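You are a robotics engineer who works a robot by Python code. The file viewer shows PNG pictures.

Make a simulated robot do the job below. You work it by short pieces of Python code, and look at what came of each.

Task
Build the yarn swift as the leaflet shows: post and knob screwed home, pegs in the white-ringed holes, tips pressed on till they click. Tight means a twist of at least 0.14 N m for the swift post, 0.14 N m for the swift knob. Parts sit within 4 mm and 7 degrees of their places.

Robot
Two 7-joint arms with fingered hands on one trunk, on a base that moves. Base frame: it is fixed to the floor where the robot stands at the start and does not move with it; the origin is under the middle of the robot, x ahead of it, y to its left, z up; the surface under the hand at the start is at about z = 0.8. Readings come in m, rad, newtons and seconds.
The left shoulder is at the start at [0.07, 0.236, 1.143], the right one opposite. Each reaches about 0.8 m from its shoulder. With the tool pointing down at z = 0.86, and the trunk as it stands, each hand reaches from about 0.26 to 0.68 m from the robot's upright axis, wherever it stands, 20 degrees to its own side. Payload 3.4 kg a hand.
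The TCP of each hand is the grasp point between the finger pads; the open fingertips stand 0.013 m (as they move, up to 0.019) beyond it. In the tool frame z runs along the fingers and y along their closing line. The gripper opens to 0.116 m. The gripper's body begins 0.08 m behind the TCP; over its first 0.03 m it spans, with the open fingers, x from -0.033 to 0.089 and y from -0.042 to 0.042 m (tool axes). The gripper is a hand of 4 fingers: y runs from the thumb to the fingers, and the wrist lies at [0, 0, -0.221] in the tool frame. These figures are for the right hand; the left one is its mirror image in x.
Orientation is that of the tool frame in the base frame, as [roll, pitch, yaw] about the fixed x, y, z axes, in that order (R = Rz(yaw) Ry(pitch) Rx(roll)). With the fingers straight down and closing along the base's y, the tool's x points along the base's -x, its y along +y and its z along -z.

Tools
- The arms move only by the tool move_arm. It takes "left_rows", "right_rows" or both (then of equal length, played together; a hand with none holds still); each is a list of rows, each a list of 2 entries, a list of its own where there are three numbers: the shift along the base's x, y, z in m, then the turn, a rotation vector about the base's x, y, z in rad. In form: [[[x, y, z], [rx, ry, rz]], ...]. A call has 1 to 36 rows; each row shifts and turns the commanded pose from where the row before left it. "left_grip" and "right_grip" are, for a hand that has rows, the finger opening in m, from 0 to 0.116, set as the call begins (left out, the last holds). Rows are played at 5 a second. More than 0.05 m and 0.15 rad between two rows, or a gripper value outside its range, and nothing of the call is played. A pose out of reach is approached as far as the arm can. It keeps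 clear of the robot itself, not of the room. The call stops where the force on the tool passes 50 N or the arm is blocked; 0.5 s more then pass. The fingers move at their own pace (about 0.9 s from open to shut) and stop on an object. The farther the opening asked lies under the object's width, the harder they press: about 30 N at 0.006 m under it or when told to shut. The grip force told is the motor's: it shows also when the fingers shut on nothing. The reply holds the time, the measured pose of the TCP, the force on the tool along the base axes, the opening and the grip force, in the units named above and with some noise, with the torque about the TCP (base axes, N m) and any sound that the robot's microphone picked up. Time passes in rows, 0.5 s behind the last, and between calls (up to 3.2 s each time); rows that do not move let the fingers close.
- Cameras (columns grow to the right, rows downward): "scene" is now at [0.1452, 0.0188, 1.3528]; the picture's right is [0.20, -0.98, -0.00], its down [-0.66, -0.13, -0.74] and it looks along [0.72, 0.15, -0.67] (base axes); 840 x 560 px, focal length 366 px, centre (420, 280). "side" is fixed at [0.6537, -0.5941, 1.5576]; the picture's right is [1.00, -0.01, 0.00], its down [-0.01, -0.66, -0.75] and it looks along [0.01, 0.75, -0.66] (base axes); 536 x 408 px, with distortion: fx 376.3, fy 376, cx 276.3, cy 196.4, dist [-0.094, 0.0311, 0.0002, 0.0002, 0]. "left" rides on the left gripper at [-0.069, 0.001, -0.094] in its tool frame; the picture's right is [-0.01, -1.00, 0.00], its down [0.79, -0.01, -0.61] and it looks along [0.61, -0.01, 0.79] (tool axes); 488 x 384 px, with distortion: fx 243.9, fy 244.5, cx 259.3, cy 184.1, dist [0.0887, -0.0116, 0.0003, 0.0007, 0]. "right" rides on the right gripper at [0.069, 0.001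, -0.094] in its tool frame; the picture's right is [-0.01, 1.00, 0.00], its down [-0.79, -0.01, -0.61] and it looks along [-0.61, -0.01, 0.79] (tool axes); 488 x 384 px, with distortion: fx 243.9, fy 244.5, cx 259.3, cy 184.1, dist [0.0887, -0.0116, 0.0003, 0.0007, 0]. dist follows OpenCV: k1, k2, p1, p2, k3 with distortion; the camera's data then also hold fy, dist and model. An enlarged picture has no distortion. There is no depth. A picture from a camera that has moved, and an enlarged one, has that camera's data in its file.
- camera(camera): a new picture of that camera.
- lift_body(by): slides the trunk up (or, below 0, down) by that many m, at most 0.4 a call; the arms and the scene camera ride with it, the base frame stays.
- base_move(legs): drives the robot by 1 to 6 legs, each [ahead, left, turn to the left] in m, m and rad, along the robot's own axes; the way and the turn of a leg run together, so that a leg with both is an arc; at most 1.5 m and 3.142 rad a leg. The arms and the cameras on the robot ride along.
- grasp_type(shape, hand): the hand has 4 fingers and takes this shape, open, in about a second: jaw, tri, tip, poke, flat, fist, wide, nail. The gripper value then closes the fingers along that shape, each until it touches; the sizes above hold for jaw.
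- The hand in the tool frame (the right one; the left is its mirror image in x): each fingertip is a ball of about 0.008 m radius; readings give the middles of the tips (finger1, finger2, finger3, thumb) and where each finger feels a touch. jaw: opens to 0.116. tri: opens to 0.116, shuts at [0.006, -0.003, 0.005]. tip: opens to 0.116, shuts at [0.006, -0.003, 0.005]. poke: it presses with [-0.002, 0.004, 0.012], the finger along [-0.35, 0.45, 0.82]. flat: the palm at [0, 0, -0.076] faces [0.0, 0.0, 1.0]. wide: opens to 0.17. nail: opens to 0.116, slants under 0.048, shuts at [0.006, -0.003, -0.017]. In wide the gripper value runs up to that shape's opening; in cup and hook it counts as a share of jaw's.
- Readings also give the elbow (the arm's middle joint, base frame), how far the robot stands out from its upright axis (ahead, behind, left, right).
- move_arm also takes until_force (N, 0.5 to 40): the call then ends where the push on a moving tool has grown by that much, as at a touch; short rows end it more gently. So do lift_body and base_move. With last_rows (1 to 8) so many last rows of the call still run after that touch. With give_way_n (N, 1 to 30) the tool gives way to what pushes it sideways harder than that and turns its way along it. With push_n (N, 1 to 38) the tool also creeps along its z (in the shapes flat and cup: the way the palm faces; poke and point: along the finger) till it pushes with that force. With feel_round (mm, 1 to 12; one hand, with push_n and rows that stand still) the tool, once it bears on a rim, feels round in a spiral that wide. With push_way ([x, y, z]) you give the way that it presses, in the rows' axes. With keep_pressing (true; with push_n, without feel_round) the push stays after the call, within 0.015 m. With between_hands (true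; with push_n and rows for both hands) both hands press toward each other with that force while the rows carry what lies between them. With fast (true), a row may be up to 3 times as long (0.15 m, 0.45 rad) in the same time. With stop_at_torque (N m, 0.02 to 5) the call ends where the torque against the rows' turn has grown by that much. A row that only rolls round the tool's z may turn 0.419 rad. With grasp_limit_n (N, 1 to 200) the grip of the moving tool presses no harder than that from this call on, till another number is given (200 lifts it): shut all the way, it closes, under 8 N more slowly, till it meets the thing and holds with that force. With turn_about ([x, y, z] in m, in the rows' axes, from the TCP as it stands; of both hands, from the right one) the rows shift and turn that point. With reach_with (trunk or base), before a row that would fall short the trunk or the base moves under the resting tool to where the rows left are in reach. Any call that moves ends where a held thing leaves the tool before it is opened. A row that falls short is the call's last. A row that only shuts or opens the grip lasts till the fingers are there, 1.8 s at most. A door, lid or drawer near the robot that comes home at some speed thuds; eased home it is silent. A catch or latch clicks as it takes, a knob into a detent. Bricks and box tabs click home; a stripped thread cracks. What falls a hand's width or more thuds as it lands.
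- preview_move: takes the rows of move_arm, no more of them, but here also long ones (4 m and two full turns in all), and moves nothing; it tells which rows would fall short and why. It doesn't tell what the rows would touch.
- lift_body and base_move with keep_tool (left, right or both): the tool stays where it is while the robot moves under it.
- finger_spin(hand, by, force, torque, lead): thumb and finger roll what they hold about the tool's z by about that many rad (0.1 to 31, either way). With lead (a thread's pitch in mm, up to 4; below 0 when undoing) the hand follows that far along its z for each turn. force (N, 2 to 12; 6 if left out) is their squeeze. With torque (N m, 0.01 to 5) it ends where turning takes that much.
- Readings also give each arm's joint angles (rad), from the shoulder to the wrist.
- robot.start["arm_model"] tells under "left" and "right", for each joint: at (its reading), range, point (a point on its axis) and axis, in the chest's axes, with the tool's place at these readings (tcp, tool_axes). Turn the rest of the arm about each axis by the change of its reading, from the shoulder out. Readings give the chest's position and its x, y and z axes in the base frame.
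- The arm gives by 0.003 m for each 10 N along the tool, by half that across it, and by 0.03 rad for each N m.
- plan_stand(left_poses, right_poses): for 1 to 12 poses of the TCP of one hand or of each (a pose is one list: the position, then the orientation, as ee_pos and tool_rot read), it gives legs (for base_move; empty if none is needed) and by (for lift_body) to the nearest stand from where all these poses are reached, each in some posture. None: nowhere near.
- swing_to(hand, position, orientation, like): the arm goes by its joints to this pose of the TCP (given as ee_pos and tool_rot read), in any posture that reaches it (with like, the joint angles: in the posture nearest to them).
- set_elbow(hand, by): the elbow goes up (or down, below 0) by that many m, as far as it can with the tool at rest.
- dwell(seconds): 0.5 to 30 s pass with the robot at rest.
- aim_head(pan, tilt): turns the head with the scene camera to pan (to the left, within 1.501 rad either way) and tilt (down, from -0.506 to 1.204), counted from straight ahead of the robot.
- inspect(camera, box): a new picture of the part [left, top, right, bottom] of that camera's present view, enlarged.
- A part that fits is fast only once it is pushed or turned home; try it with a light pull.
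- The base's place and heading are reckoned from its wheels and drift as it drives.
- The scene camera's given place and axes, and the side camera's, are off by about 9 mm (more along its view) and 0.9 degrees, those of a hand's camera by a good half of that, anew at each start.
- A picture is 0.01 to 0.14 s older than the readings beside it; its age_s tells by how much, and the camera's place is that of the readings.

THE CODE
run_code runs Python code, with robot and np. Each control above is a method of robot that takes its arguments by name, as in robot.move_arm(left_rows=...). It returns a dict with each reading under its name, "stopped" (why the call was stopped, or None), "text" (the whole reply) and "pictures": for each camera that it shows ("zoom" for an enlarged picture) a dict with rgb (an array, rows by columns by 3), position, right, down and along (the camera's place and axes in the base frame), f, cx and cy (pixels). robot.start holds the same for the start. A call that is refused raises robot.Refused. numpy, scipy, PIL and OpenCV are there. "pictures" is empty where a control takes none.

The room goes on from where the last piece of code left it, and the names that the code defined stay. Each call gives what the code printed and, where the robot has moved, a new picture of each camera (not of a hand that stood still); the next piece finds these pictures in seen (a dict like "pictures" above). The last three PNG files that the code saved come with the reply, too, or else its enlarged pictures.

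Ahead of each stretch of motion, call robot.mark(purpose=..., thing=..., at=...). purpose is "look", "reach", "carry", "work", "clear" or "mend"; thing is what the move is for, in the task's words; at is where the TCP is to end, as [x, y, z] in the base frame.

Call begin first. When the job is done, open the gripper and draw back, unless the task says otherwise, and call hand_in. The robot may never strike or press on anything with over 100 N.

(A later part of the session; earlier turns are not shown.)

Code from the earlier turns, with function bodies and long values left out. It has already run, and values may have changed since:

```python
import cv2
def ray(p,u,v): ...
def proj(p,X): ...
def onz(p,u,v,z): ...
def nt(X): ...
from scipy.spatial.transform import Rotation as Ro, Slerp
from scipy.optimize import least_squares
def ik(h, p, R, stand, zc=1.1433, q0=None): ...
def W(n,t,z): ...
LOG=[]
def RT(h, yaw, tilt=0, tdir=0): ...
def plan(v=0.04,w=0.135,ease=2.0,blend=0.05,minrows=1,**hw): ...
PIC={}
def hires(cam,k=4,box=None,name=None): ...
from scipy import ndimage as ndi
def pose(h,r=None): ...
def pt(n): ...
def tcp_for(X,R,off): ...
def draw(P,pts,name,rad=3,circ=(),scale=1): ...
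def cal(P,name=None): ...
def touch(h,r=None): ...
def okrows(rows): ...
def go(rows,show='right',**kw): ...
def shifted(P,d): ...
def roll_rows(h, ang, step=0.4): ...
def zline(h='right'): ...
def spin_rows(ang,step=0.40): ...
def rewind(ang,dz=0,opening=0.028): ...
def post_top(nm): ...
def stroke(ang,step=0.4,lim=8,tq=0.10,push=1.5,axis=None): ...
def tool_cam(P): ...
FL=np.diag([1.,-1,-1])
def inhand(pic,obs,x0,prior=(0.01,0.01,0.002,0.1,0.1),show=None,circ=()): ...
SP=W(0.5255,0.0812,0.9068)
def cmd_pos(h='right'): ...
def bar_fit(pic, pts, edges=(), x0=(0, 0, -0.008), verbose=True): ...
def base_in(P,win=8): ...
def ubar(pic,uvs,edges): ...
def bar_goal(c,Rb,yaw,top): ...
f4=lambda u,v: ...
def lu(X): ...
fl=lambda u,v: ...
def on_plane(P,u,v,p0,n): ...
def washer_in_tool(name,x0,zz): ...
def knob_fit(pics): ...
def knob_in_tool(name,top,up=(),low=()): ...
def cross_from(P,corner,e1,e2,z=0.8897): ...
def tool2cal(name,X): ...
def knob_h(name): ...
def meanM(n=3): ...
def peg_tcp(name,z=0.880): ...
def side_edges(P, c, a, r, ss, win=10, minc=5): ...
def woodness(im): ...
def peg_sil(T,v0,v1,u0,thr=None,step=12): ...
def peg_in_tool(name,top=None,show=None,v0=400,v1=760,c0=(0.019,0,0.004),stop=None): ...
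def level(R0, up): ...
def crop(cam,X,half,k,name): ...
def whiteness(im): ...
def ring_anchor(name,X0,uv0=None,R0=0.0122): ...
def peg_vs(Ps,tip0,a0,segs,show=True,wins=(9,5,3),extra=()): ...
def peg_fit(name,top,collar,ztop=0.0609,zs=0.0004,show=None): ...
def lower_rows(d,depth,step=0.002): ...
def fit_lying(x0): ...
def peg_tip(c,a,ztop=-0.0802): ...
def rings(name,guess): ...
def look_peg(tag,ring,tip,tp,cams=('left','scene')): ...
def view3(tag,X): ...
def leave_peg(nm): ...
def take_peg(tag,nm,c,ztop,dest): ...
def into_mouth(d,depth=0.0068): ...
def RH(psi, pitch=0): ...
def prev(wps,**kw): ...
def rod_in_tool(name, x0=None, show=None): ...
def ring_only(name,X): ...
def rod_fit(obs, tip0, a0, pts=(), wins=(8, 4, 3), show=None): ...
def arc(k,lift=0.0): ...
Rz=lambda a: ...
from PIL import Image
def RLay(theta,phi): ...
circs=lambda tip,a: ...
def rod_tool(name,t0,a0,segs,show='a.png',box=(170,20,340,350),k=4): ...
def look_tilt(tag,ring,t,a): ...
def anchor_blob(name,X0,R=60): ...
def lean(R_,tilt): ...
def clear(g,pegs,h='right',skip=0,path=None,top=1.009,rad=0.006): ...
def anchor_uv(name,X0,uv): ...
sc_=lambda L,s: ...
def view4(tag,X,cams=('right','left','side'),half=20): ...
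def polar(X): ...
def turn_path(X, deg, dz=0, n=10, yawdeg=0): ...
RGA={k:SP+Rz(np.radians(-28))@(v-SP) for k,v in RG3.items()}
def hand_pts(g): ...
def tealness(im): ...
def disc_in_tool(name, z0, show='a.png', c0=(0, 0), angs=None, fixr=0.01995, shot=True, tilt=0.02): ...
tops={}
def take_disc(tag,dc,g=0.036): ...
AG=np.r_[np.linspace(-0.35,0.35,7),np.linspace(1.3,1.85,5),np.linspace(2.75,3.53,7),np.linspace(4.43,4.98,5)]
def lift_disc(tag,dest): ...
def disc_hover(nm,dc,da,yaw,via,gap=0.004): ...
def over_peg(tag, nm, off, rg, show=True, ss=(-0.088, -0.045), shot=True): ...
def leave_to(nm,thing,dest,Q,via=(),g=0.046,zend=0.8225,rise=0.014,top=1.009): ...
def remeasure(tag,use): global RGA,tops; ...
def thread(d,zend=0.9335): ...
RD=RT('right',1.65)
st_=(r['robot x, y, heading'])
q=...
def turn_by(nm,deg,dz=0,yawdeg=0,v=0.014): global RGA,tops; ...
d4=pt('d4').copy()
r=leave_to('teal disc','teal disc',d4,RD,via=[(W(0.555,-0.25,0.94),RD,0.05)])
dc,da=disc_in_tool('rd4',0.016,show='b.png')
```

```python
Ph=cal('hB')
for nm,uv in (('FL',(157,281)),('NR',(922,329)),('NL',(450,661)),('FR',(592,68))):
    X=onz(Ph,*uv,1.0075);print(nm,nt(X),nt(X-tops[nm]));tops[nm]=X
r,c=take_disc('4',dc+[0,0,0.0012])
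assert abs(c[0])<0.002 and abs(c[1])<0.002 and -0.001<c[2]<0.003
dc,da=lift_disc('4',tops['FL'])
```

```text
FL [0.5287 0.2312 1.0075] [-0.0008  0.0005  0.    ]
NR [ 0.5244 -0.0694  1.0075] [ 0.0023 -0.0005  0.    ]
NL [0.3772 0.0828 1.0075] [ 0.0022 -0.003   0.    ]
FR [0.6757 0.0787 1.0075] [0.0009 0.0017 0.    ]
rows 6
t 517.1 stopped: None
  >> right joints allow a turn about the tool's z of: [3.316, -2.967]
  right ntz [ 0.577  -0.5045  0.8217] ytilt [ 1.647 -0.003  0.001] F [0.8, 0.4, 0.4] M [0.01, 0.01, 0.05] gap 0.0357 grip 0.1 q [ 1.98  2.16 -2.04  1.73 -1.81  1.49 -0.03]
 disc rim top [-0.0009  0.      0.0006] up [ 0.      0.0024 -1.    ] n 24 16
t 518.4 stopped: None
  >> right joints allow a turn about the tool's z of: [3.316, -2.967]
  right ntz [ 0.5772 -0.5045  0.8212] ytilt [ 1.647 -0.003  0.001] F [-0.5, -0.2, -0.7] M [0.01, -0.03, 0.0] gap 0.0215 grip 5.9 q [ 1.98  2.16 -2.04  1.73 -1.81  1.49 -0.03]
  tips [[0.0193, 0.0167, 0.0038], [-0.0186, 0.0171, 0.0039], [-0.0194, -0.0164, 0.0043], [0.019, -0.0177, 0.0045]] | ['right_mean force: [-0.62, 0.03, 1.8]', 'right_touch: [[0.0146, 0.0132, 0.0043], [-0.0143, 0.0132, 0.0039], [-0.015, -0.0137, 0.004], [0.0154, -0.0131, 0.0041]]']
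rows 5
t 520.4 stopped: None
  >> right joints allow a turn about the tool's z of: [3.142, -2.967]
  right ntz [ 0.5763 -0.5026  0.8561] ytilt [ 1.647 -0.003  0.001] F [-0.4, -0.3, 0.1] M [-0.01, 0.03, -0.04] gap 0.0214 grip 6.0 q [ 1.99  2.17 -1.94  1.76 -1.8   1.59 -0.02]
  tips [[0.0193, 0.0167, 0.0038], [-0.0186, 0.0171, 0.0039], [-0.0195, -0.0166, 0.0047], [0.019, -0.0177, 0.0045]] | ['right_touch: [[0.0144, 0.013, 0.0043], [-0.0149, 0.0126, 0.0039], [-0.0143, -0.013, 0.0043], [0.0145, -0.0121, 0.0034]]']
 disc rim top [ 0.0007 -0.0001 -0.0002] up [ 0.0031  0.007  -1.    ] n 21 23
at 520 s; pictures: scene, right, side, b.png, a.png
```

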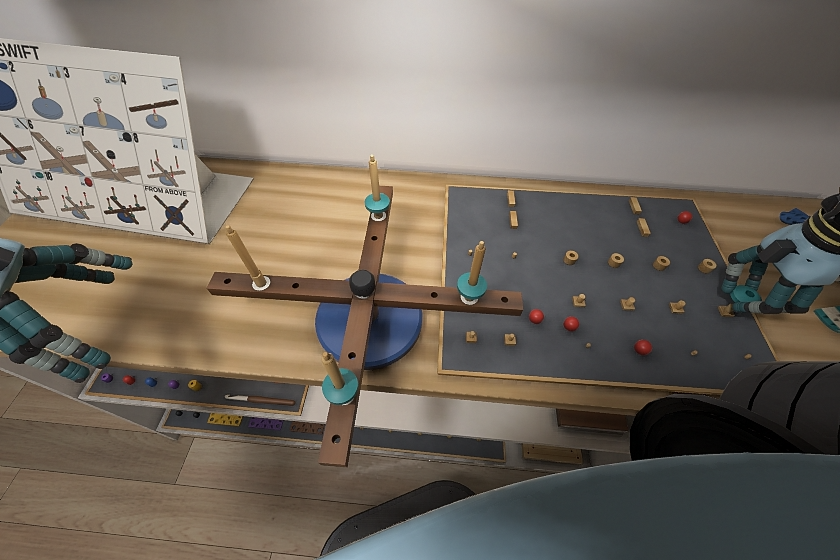

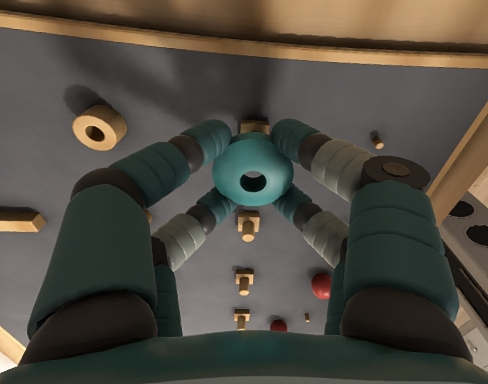

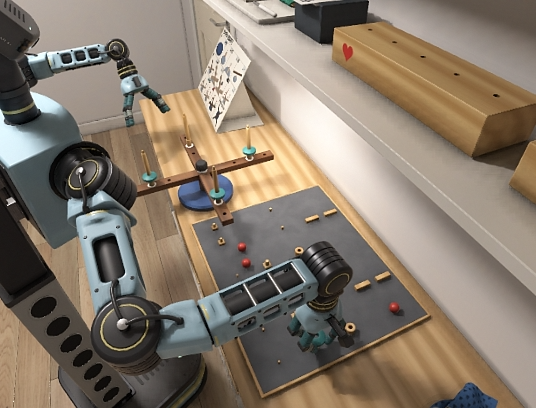

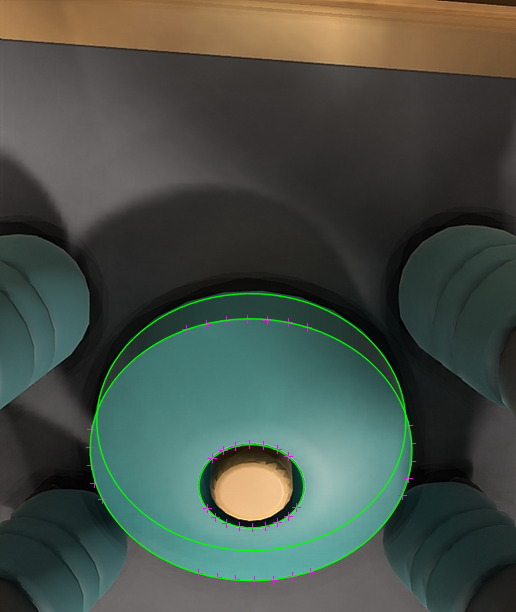

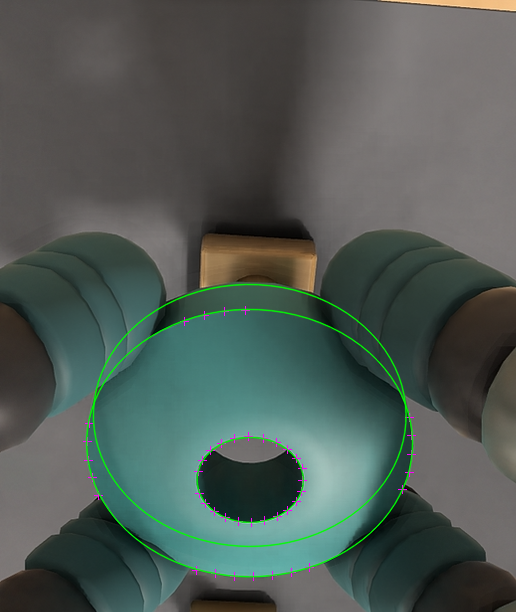

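```python
r=disc_hover('FL',dc,da,2.05,[(W(0.552,-0.24,1.04),RT('right',1.72),0.09),(W(0.538,0.03,1.048),RT('right',1.92),0.05)],gap=0.006);print(nt(r['right_elbow']))
hires('right',4,[190,10,320,215],'rd4c')
dc,da=disc_in_tool('rd4c',dc[2],show='b.png',angs=AG,tilt=0.03,shot=False)
d_cam,d_fk=over_peg('d4c','FL',dc-da*0.0063,RGA['FL'],shot=False)
view4('d4c',tops['FL'],cams=('left','scene'),half=40)
```

```text
clear {'FR': (0.098, 19), 'NR': (0.018, 15), 'NL': (0.112, 20), 'FL': (0.006, 23), 'shelf': (0.045, 10)}
rows 25
t 526.8 stopped: None
  >> right joints allow a turn about the tool's z of: [1.92, -4.014]
  right ntz [0.5284 0.2301 1.0174] ytilt [ 2.053 -0.002 -0.007] F [-0.6, -0.5, -0.7] M [-0.03, -0.02, -0.02] gap 0.0209 grip 6.3 q [ 1.82 -0.08 -1.59  1.07 -1.33  1.66  1.09]
  tips [[0.0193, 0.0167, 0.0038], [-0.0186, 0.0171, 0.0039], [-0.0201, -0.0154, 0.0039], [0.0195, -0.0184, 0.0035]] | ['right_touch: [[0.0147, 0.0121, 0.0045], [-0.0151, 0.0116, 0.0039], [-0.0155, -0.0126, 0.0043], [0.0148, -0.014, 0.0037]]']
[ 0.5002 -0.0727  1.2073]
 disc rim top [ 0.0006 -0.0007 -0.0002] up [ 0.0033  0.0084 -1.    ] n 24 24
   rd4c ring [0.5279 0.2309 0.8897] r 0.0126 inl 36 / 38
  shaft lateral mm 0.23 20 0.17
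  offset by hand cam [0.0024 0.0007 0.0047] by joints [0.0009 0.0007 0.0047]
at 527 s; pictures: scene, right, side, b.png, a.png
```

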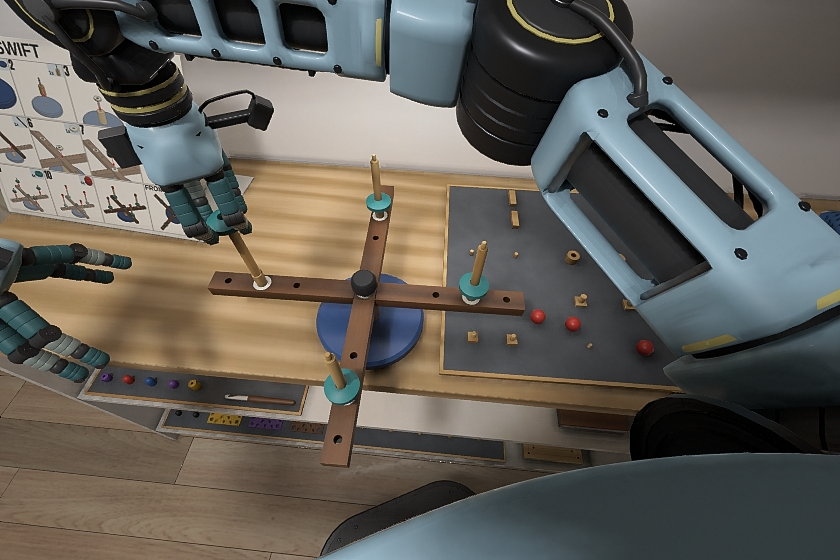

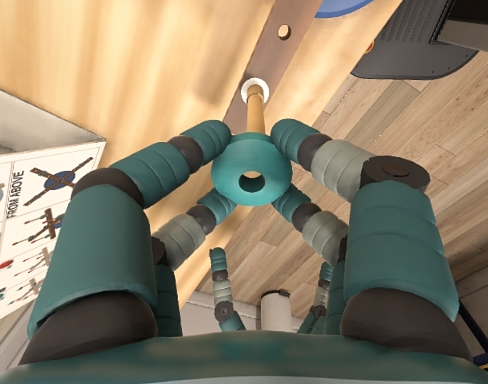

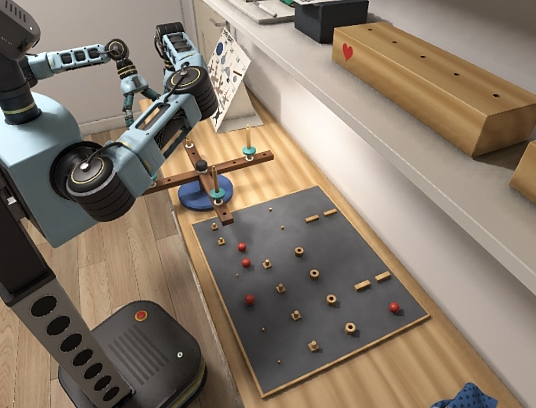

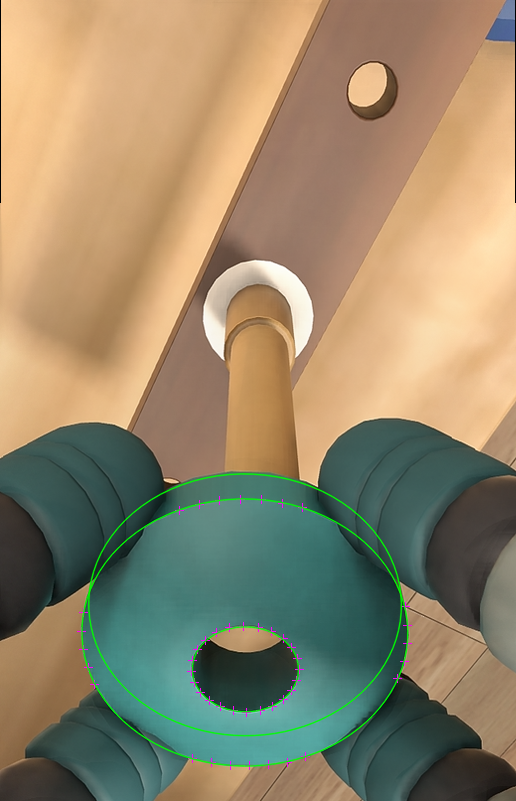

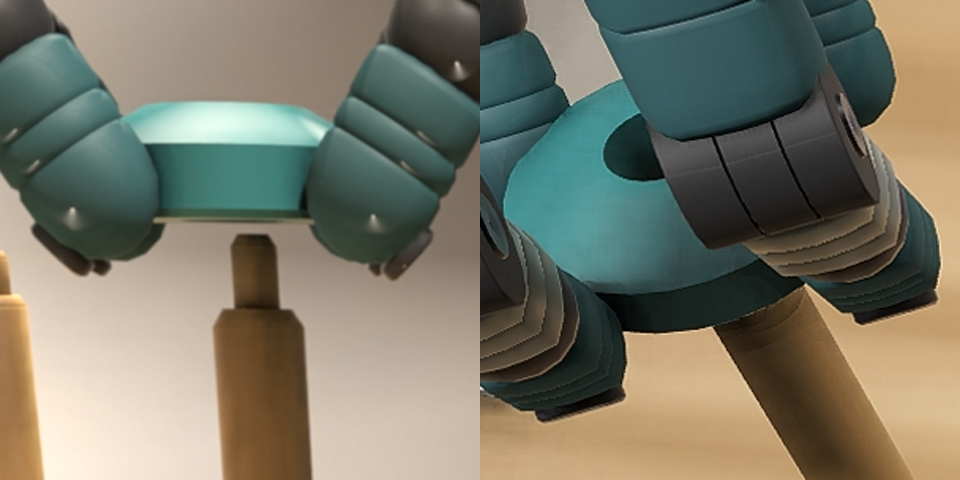

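```python
r=thread(W(-0.0028,-0.0010,0))
view4('d4e',RGA['FL']+[0,0,0.03],cams=('left','scene'),half=40)
TP_={k:pt(k) for k in ('tip1','tip2','tip3','tip4')}
rows_=[]
for cm in ('scene','side'):
    ims=[]
    for k,X in TP_.items():
        crop(cm,X,(14,14),6,cm+k);Pc=cal(cm+k);u,v=proj(Pc,X).astype(int)
        ims.append(cv2.resize(np.pad(Pc['rgb'],((200,200),(200,200),(0,0)))[v+130:v+270,u+130:u+270],None,fx=3,fy=3,interpolation=cv2.INTER_CUBIC))
    rows_.append(np.hstack(ims))
Image.fromarray(np.vstack(rows_)).save('b.png')
Image.fromarray(cv2.resize(PIC['rd1']['rgb'][590:784,300:530],None,fx=4,fy=4,interpolation=cv2.INTER_CUBIC)).save('c.png')
```

```text
rows 20
t 531.5 stopped: None
  >> right joints allow a turn about the tool's z of: [1.92, -4.014]
  right ntz [0.5263 0.2309 0.934 ] ytilt [ 2.053 -0.002 -0.007] F [0.2, 0.0, -1.3] M [0.01, 0.01, -0.01] gap 0.0202 grip 6.3 q [ 1.69 -0.05 -1.68  1.16 -1.41  1.52  1.13]
  tips [[0.0193, 0.0167, 0.0038], [-0.0186, 0.0171, 0.0039], [-0.0201, -0.0154, 0.0039], [0.0189, -0.0173, 0.0034]] | ['right_touch: [[0.0148, 0.0116, 0.0037], [-0.0154, 0.0119, 0.0038], [-0.0159, -0.0129, 0.004], [0.0145, -0.0132, 0.0048]]']
at 531 s; pictures: scene, right, side, a.png, b.png, c.png
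```

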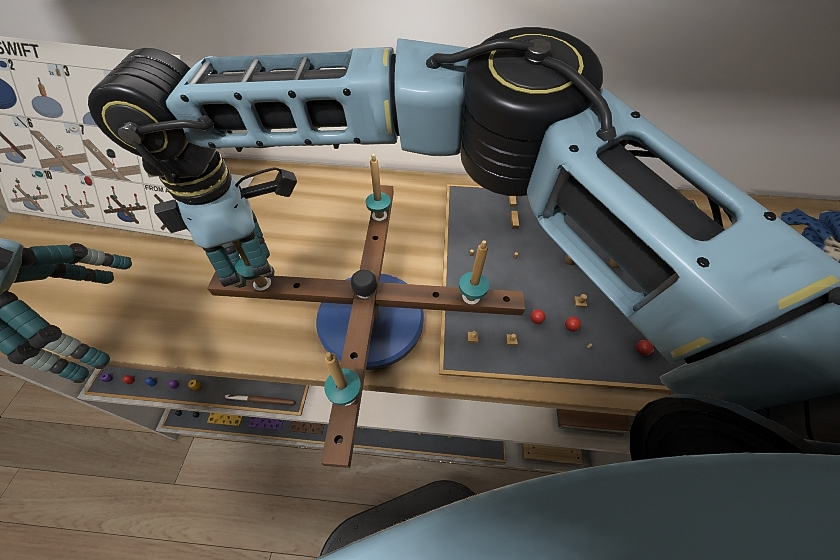

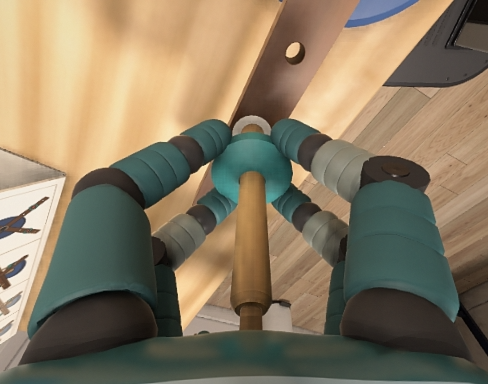

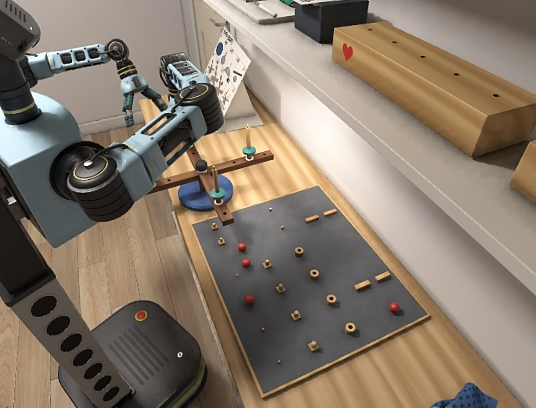

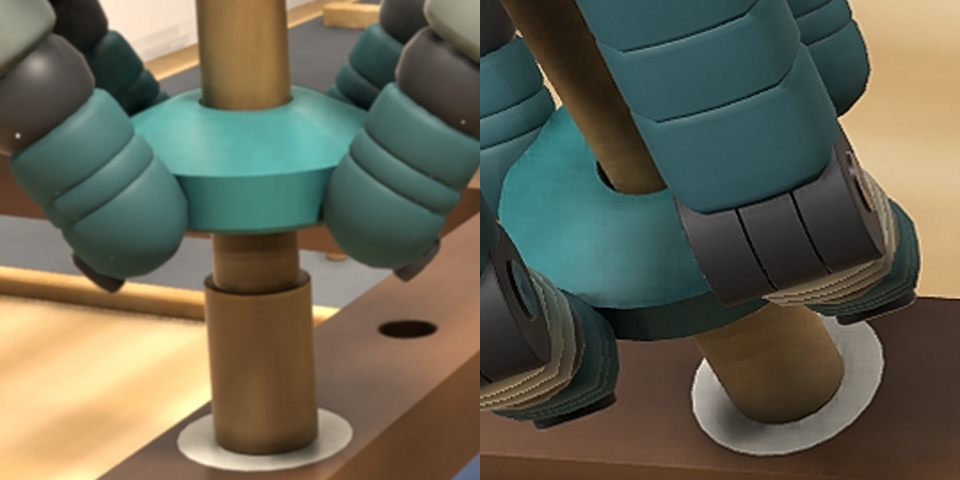

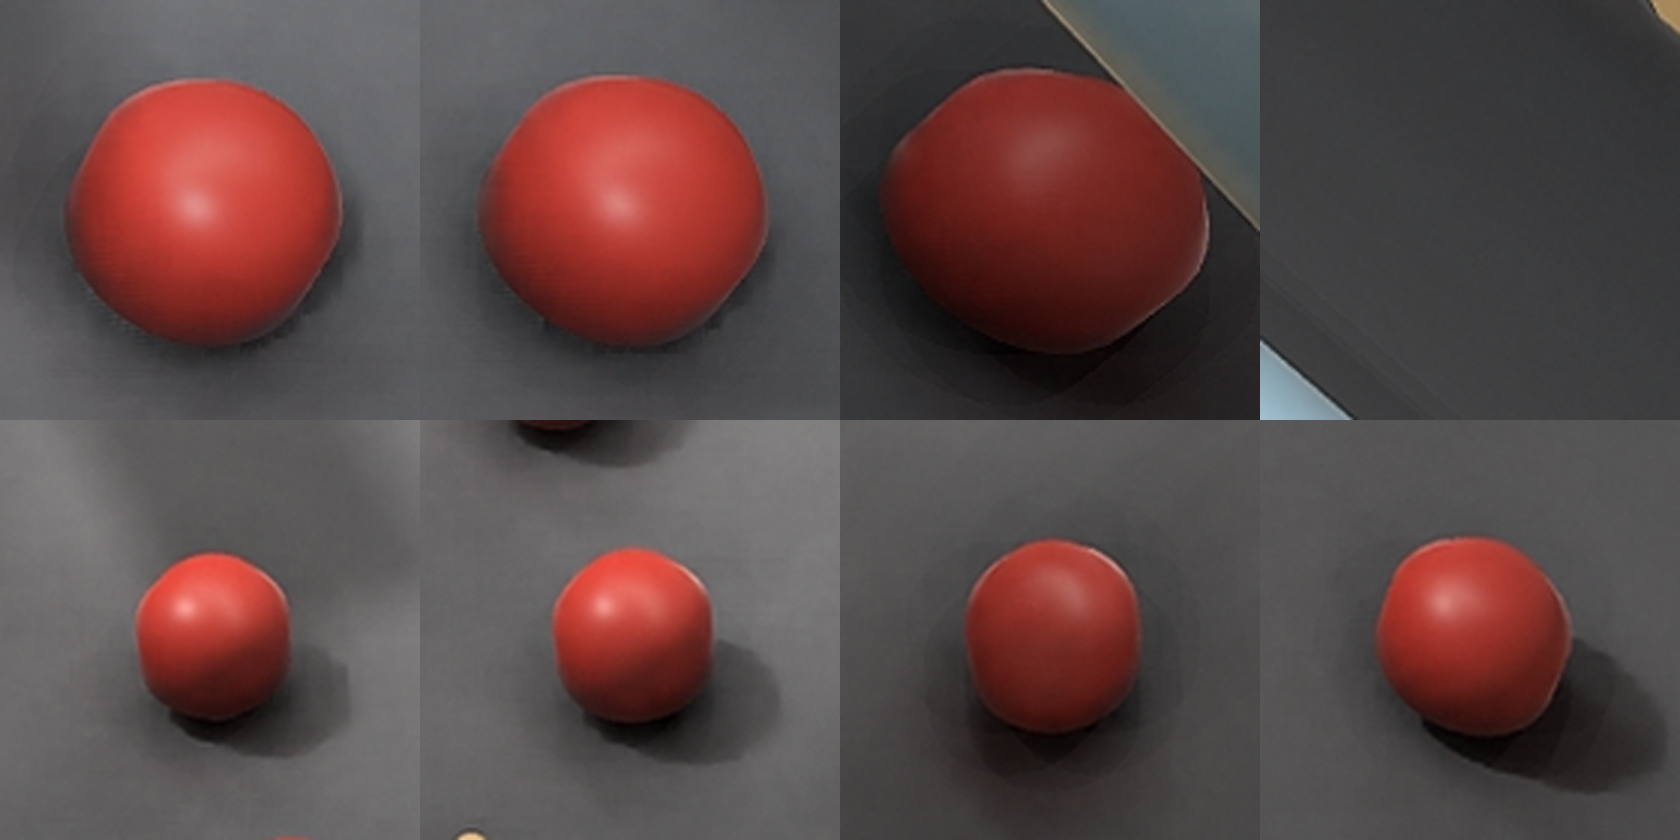

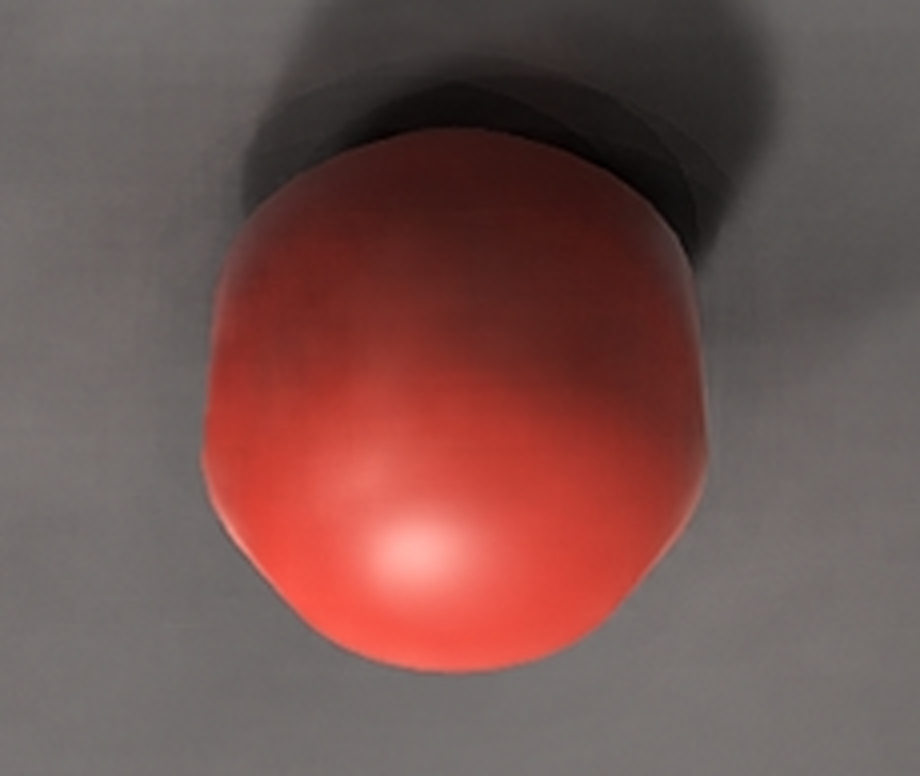

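```python
last=None
for L_ in LOG:
    for h in ('right','left'):
        if L_.get(h+'_shape') in ('tri','tip') and L_[h+'_finger_gap']<0.06:
            key=(h,L_[h+'_shape'],round(L_[h+'_finger_gap'],3))
            if key!=last:
                tl=[l for l in L_['text'].split('\n') if l.startswith(h+'_touch')]
                print(L_['clock'],key,L_[h+'_finger_force'],L_[h+'_fingertips'],tl)
            last=key
def redness(im): return im[...,0]-(im[...,1]+im[...,2])/2
def red_outline(P,X,R=0.02):
    u,v=proj(P,X);s=P['f']/np.linalg.norm(np.array(P['position'])-X)
    im=redness(cv2.GaussianBlur(P['rgb'].astype(np.float32),(0,0),0.8));out=[]
    for a in np.linspace(0,2*np.pi,72,endpoint=False):
        k=np.arange(0.005*s,R*s,0.25);val=ndi.map_coordinates(im,[v+k*np.sin(a),u+k*np.cos(a)],order=1)
        j=np.nonzero(val<14)[0]
        if len(j)==0 or j[0]<12: continue
        j=j[0];lv=val[max(j-20,0)]/2;jj=np.nonzero(val[:j+1]>lv)[0]
        if len(jj): out.append((u+(k[jj[-1]]+0.12)*np.cos(a),v+(k[jj[-1]]+0.12)*np.sin(a)))
    return np.array(out)
def barrel_res(P,uv,c,a,prof):
    # signed distance of the rays from the silhouette (convex hull of circles)
    e1=np.cross(a,[1,0.2,0]);e1/=np.linalg.norm(e1);e2=np.cross(a,e1);th=np.linspace(0,2*np.pi,180,endpoint=False)
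    Q=np.concatenate([c+a*s+r_*(np.cos(th)[:,None]*e1+np.sin(th)[:,None]*e2) for s,r_ in prof]);U=proj(P,Q)
    A_=np.linspace(0,2*np.pi,240,endpoint=False);N=np.c_[np.cos(A_),np.sin(A_)];h_=(U@N.T).max(0)
    return (np.array(uv)@N.T-h_).max(1)*np.linalg.norm(np.array(P['position'])-c)/P['f']
OB=[(cal(n_),red_outline(cal(n_),TP_['tip2'])) for n_ in ('scenetip2','sidetip2','rd1')]
def prof_of(x): return [(-x[3],x[4]),(-x[1],x[0]),(x[1],x[0]),(x[2],x[5])]
def f(x):
    e=[]
    for i,(P,uv) in enumerate(OB):
        P2=dict(P,cx=P['cx']+x[6+2*i],cy=P['cy']+x[7+2*i]);e+=list(barrel_res(P2,uv,TP_['tip2'],np.array([0,0,1.]),prof_of(x[:6]/1000))*1e4)
    return np.r_[e,(x[2]-x[3])/1.0,(x[4]-x[5])/1.5]
s=least_squares(f,np.r_[11,4.5,11,11,6,6,np.zeros(6)],loss='soft_l1');print(np.round(s.x,2),np.percentile(np.abs(s.fun),[50,95])/10)
```

```text
7.0 ('left', 'tri', 0.039) 0.1 [[-0.019, 0.0284, 0.0048], [0.0179, 0.0281, 0.005], [0.0191, -0.0279, 0.0057], [-0.0196, -0.0278, 0.005]] []
10.5 ('left', 'tri', 0.025) 0.1 [[-0.0181, 0.0191, 0.0052], [0.0185, 0.0195, 0.0052], [0.0198, -0.0196, 0.0045], [-0.0193, -0.0202, 0.0048]] []
12.3 ('left', 'tri', 0.005) 0.1 [[-0.0194, 0.0113, 0.0048], [0.0182, 0.0112, 0.0053], [0.0204, -0.0104, 0.005], [-0.0188, -0.0096, 0.0049]] ['left_touch: [[-0.0195, 0.0068, 0.0084], -, -, [-0.0183, -0.0088, 0.0104]]']
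13.8 ('left', 'tri', 0.0) 6.6 [[-0.0192, 0.0049, 0.0048], [0.0193, 0.0062, 0.0041], [0.0193, -0.0062, 0.0055], [-0.0184, -0.004, 0.0028]] []
[10.86  3.74  9.11  6.05 10.15  7.84 -3.17 -1.69  0.25  0.68 -5.21 -3.86] [0.0683 0.2814]
at 531 s; pictures: none, as the robot has not moved
```

```python
OBST={k:(v,0.011,0.83) for k,v in TP_.items()}
for k in ('d1','d2','d3','d4'): OBST[k]=(pt(k),0.0055,0.8275);OBST[k+'b']=(pt(k),0.012,0.8155)
for i,t_ in enumerate((-0.262,-0.422,-0.502)): OBST['pin%d'%i]=(W(0.497,t_,0.81),0.0035,0.818)
for i,(n_,t_) in enumerate(((0.668,-0.263),(0.667,-0.343),(0.666,-0.423),(0.6656,-0.504))): OBST['sock%d'%i]=(W(n_,t_,0.81),0.011,0.824)
Sx=cal('sAll')
for i,uv in enumerate(((752,601),(775,594),(793,584),(816,576))): X=onz(Sx,*uv,0.8187);OBST['blk%d'%i]=(X,0.009,0.819);print(nt(X))
for i,uv in enumerate(((464,476),(479,506))): X=onz(Sx,*uv,0.822);OBST['wp%d'%i]=(X,0.009,0.823);print(nt(X))
offT=np.array([-0.019,0,0.0045])
def tray_clear(p,R,g,skip):
    H=hand_pts(g);X=p+H[:,:3]@R.T;best=(1,None)
    for k,(C,r_,zt) in OBST.items():
        if k in skip: continue
        d=(np.hypot(np.maximum(0,np.linalg.norm(X[:,:2]-C[:2],axis=1)-r_),np.maximum(0,X[:,2]-zt))-H[:,3]).min()
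        if d<best[0]: best=(round(d,4),k)
    return best
for k,gone in (('tip2',()),('tip1',('tip2',)),('tip3',('tip1','tip2')),('tip4',())):
    X=TP_[k].copy();X[2]=0.8205
    print(k,nt(TP_[k]),[(yw,)+tray_clear(tcp_for(X,RT('right',yw),offT),RT('right',yw),0.034,(k,)+gone) for yw in (1.2,1.4,1.6,1.8,2.0,2.3,2.65)])
```

```text
[ 0.7411 -0.4196  0.8187]
[ 0.7714 -0.4231  0.8187]
[ 0.7995 -0.4206  0.8187]
[ 0.8319 -0.4231  0.8187]
[ 0.5    -0.0797  0.822 ]
[ 0.5003 -0.1412  0.822 ]
tip2 [ 0.531  -0.2397  0.8186] [(1.2, np.float64(-0.0064), 'pin0'), (1.4, np.float64(-0.0009), 'pin0'), (1.6, np.float64(0.0051), 'd1b'), (1.8, np.float64(-0.0034), 'd1'), (2.0, np.float64(-0.0073), 'd1'), (2.3, np.float64(-0.0045), 'd1b'), (2.65, np.float64(0.0053), 'tip1')]
tip1 [ 0.5409 -0.186   0.8185] [(1.2, np.float64(0.018), 'wp1'), (1.4, np.float64(0.0193), 'd1b'), (1.6, np.float64(0.0208), 'd1b'), (1.8, np.float64(0.0253), 'd1b'), (2.0, np.float64(0.0304), 'pin0'), (2.3, np.float64(0.0238), 'd1b'), (2.65, np.float64(0.0193), 'd1b')]
tip3 [ 0.4974 -0.342   0.818 ] [(1.2, np.float64(0.0245), 'pin1'), (1.4, np.float64(0.0297), 'd2'), (1.6, np.float64(0.0288), 'd2'), (1.8, np.float64(0.0279), 'pin1'), (2.0, np.float64(0.0229), 'd2'), (2.3, np.float64(0.0153), 'd2'), (2.65, np.float64(0.0144), 'd2b')]
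tip4 [ 0.7848 -0.5059  0.8184] [(1.2, np.float64(0.053), 'sock3'), (1.4, np.float64(0.06), 'sock3'), (1.6, np.float64(0.0593), 'sock3'), (1.8, np.float64(0.0594), 'blk3'), (2.0, np.float64(0.0534), 'blk3'), (2.3, np.float64(0.0464), 'blk3'), (2.65, np.float64(0.0389), 'blk2')]
at 531 s; pictures: none, as the robot has not moved
```

```python
RP2=RT('right',1.6);X=TP_['tip2'].copy();X[2]=0.8205+0.016;g=tcp_for(X,RP2,offT);print(nt(g))
r=leave_to('teal disc','red tip',g,RP2,via=[(W(0.555,0.04,1.045),RT('right',1.9),0.04),(W(0.542,-0.17,1.045),RT('right',1.68),0.06)],g=0.036,rise=0.024,zend=0.825)
P=hires('right',5,[200,140,310,250],'rt2');Image.fromarray(cv2.resize(P['rgb'],None,fx=2,fy=2,interpolation=cv2.INTER_CUBIC)).save('b.png')
view4('d4f',RGA['FL']+[0,0,0.025],cams=('left','scene','side'),half=40)
```

```text
[ 0.5316 -0.2587  0.841 ]
 clear {'FR': (0.059, 5), 'NR': (0.017, 9), 'NL': (0.116, 5), 'FL': (0.01, 2), 'shelf': (0.041, 7)}
t 532.9 stopped: None
  >> right joints allow a turn about the tool's z of: [1.92, -4.014]
  right ntz [0.5261 0.2305 0.9384] ytilt [ 2.053 -0.002 -0.007] F [-0.2, -0.1, 0.8] M [-0.05, -0.02, 0.02] gap 0.038 grip 0.2 q [ 1.7  -0.05 -1.68  1.15 -1.41  1.52  1.13]
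rows 19
t 537.8 stopped: None
  >> right joints allow a turn about the tool's z of: [2.094, -3.84]
  right ntz [ 0.5305 -0.2585  0.8389] ytilt [ 1.599 -0.001  0.002] F [0.2, -0.2, -0.7] M [0.02, 0.01, 0.01] gap 0.0382 grip 0.1 q [ 1.65  1.86 -1.96  2.39 -1.82  1.37  0.96]
at 538 s; pictures: scene, right, side, b.png, a.png
```

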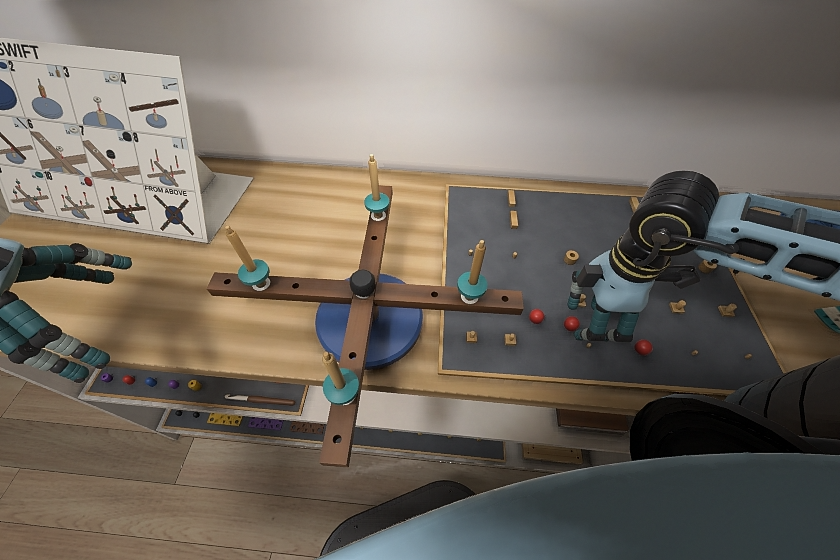

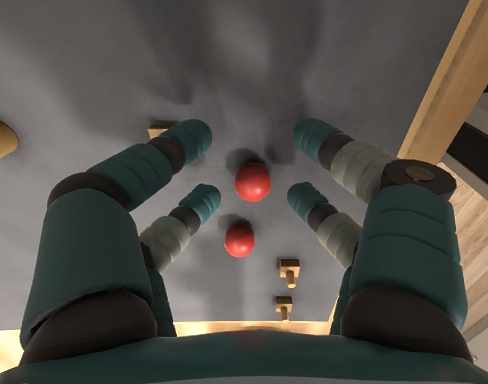

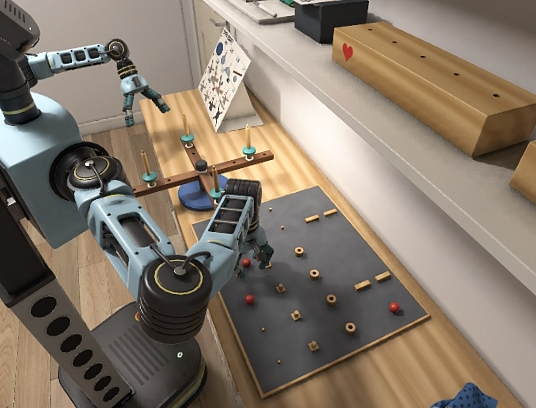

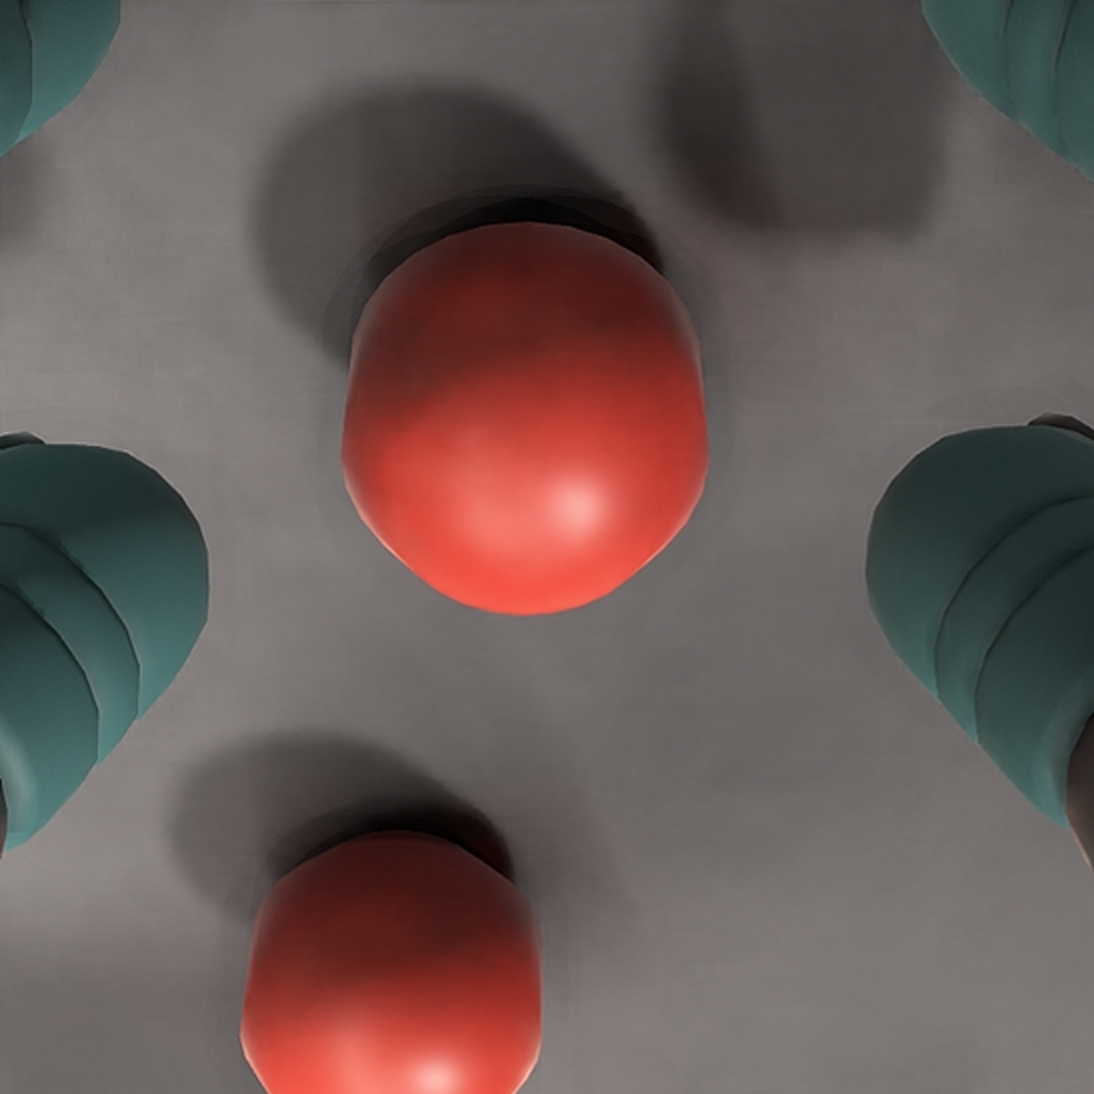

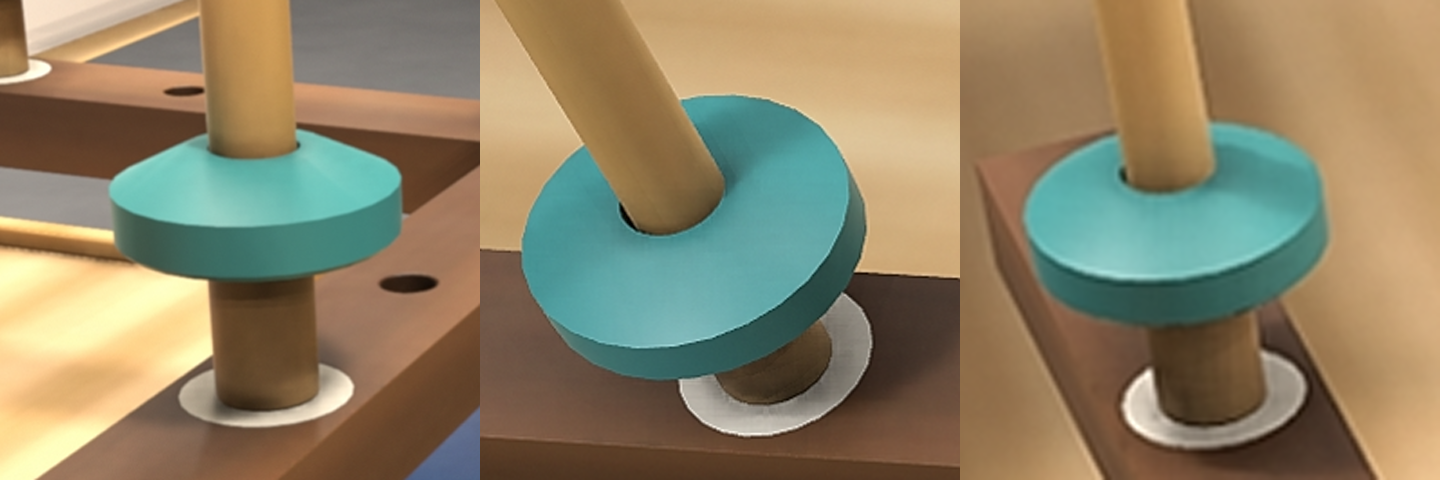

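```python
def sat_edges(P,c,a,prof,win=8,n=72,minc=0.05,keep=None):
    e1=np.cross(a,[1,0.2,0]);e1/=np.linalg.norm(e1);e2=np.cross(a,e1);th=np.linspace(0,2*np.pi,180,endpoint=False)
    Q=np.concatenate([c+a*s+r_*(np.cos(th)[:,None]*e1+np.sin(th)[:,None]*e2) for s,r_ in prof]);U=proj(P,Q).astype(np.float32)
    Hh=cv2.convexHull(U)[:,0,:].astype(float);Hh=np.r_[Hh,Hh[:1]];cum=np.r_[0,np.cumsum(np.linalg.norm(np.diff(Hh,axis=0),axis=1))]
    at=lambda s:np.array([np.interp(s%cum[-1],cum,Hh[:,j]) for j in range(2)]);ctr=U.mean(0)
    im=cv2.GaussianBlur(P['rgb'].astype(np.float32),(0,0),0.8);red=redness(im)/(im.max(2)+25);out=[]
    for s in np.linspace(0,cum[-1],n,endpoint=False):
        uv=at(s);t=at(s+2)-at(s-2);nn=np.array([t[1],-t[0]])/np.linalg.norm(t);nn*=np.sign(nn@(uv-ctr))
        if keep is not None and not keep(nn): continue
        k=np.arange(-win,win+.01,0.25);co=[uv[1]+nn[1]*k,uv[0]+nn[0]*k]
        val=ndi.map_coordinates(red,co,order=1)
        if val[0]-val[-1]<minc: continue
        rgb=np.stack([ndi.map_coordinates(im[...,j],co,order=1) for j in range(3)],1)
        gr=np.linalg.norm(rgb[4:]-rgb[:-4],axis=1)*(val[:-4]>val[4:]-0.002);j=np.argmax(gr)
        if gr[j]>3 and 0<j<len(gr)-1: out.append(uv+nn*k[j+2])
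    return np.array(out)
Pq=cal('rt2');Z1=np.array([0,0,1.])
x=np.r_[10.9,4.5,10.5,10.5,6,7,np.zeros(4)];cs_=[TP_['tip2'].copy(),TP_['tip1'].copy()]
for win in (12,6,4):
    UV=[sat_edges(Pq,c_+np.r_[x[6+2*i:8+2*i]/1000,0],Z1,prof_of(x[:6]/1000),win=win) for i,c_ in enumerate(cs_)]
    def f(x): return np.r_[np.concatenate([barrel_res(Pq,UV[i],c_+np.r_[x[6+2*i:8+2*i]/1000,0],Z1,prof_of(x[:6]/1000)) for i,c_ in enumerate(cs_)])*1e4,(x[3]-10.5)/1.0,(x[4]-6.5)/1.5]
    s=least_squares(f,x,loss='soft_l1');x=s.x
print(np.round(x,2),[len(u) for u in UV],np.percentile(np.abs(s.fun),[50,95])/10)
draw(Pq,[np.array(Pq['position'])+ray(Pq,*q) for u in UV for q in u],'a.png',circ=[(c_+np.r_[x[6+2*i:8+2*i]/1000,s_],r_) for i,c_ in enumerate(cs_) for s_,r_ in prof_of(x[:6]/1000)],scale=2)
```

```text
[10.8   4.66  9.25  9.63  6.84  8.    0.37 -0.43  0.26 -0.78] [72, 49] [0.0325 0.1705]
at 538 s; pictures: a.png
```

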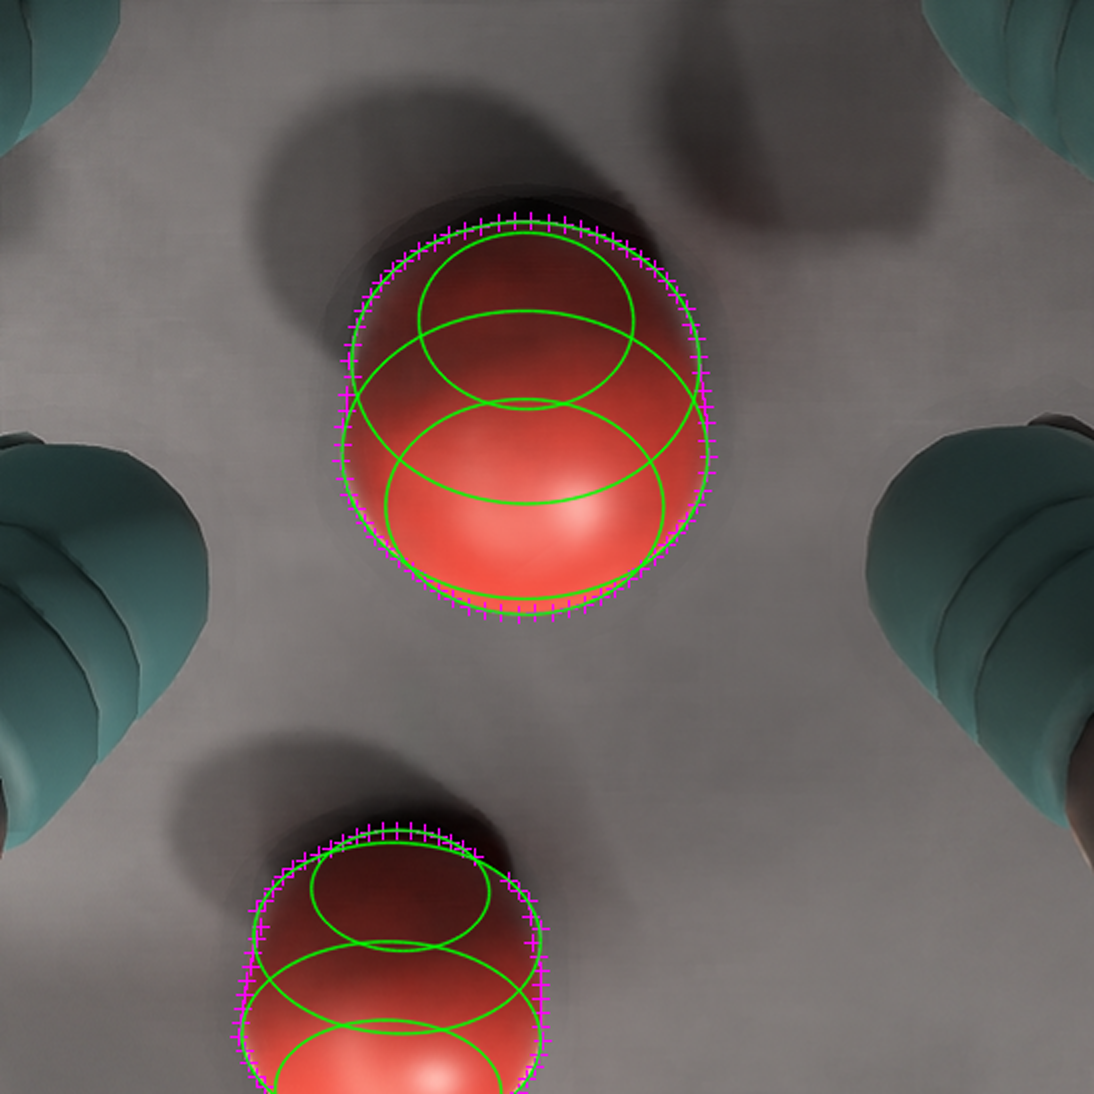

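```python
PROF=prof_of(np.r_[10.8,4.66,9.25,10.0,6.5,8.0]/1000)
def tip_in_tool(name,c0,show='a.png',shot=True,keep=None,tilt=0.01,a0=(0,0,-1),wins=(14,6,4),pri=(0.01,0.01,0.01)):
    if shot: hires('right',5,[205,140,305,245],name)
    T=tool_cam(PIC[name]);c=FL@np.array(c0,float);a0=FL@np.array(a0,float);x0=np.r_[c,a0[:2]/a0[2]];x=x0.copy()
    ax=lambda x:np.r_[x[3:],1]/np.linalg.norm(np.r_[x[3:],1])
    for win in wins:
        uv=sat_edges(T,x[:3],ax(x),PROF,win=win,keep=keep)
        s=least_squares(lambda x:np.r_[barrel_res(T,uv,x[:3],ax(x),PROF)*1e4,(x[:3]-x0[:3])/np.array(pri),(x[3:]-x0[3:])/tilt],x,loss='soft_l1',x_scale=[1e-3]*3+[1e-2]*2);x=s.x
    a=ax(x);Rc=Ro.align_vectors([a],[[0,0,1]])[0].as_matrix()
    if show: draw(T,[np.array(T['position'])+ray(T,*q) for q in uv],show,circ=[(x[:3]+a*s_,r_,Rc) for s_,r_ in PROF],scale=1.5)
    print(' tip centre',FL@x[:3],'up',FL@a,'n',len(uv),'res',np.round(np.percentile(np.abs(s.fun[:-5]),[50,95])/10,2));return FL@x[:3],FL@a
tc,ta_=tip_in_tool('rt2',[-0.019,0,0.0205],shot=False,show=None)
def down_to_tip(tag,tc,g=0.029,a0=(0,0,-1)):
    p,R=pose('right');up=np.array(a0,float);d=R@(tc+up*0.0008-offT*[1,1,0.9])
    r=go(plan(v=0.005,minrows=4,right=[(p+d,R)]),until_force=2.5,right_grip=g)
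    return tip_in_tool('rt'+tag+'a',offT,a0=a0)
tc,ta_=down_to_tip('2',tc)
```

```text
tip centre [-0.0183 -0.0009  0.0204] up [-0.005   0.0033 -1.    ] n 72 res [0.03 0.07]
rows 6
t 539.4 stopped: None
  >> right joints allow a turn about the tool's z of: [2.094, -3.84]
  right ntz [ 0.5338 -0.2602  0.8242] ytilt [ 1.599 -0.003  0.002] F [-0.1, 0.5, 0.1] M [-0.02, 0.0, 0.0] gap 0.0276 grip 0.0 q [ 1.62  1.83 -1.99  2.37 -1.85  1.33  0.96]
 tip centre [-0.0189  0.0007  0.0068] up [-0.0036  0.0019 -1.    ] n 71 res [0.03 0.21]
at 539 s; pictures: scene, right, side, a.png
```

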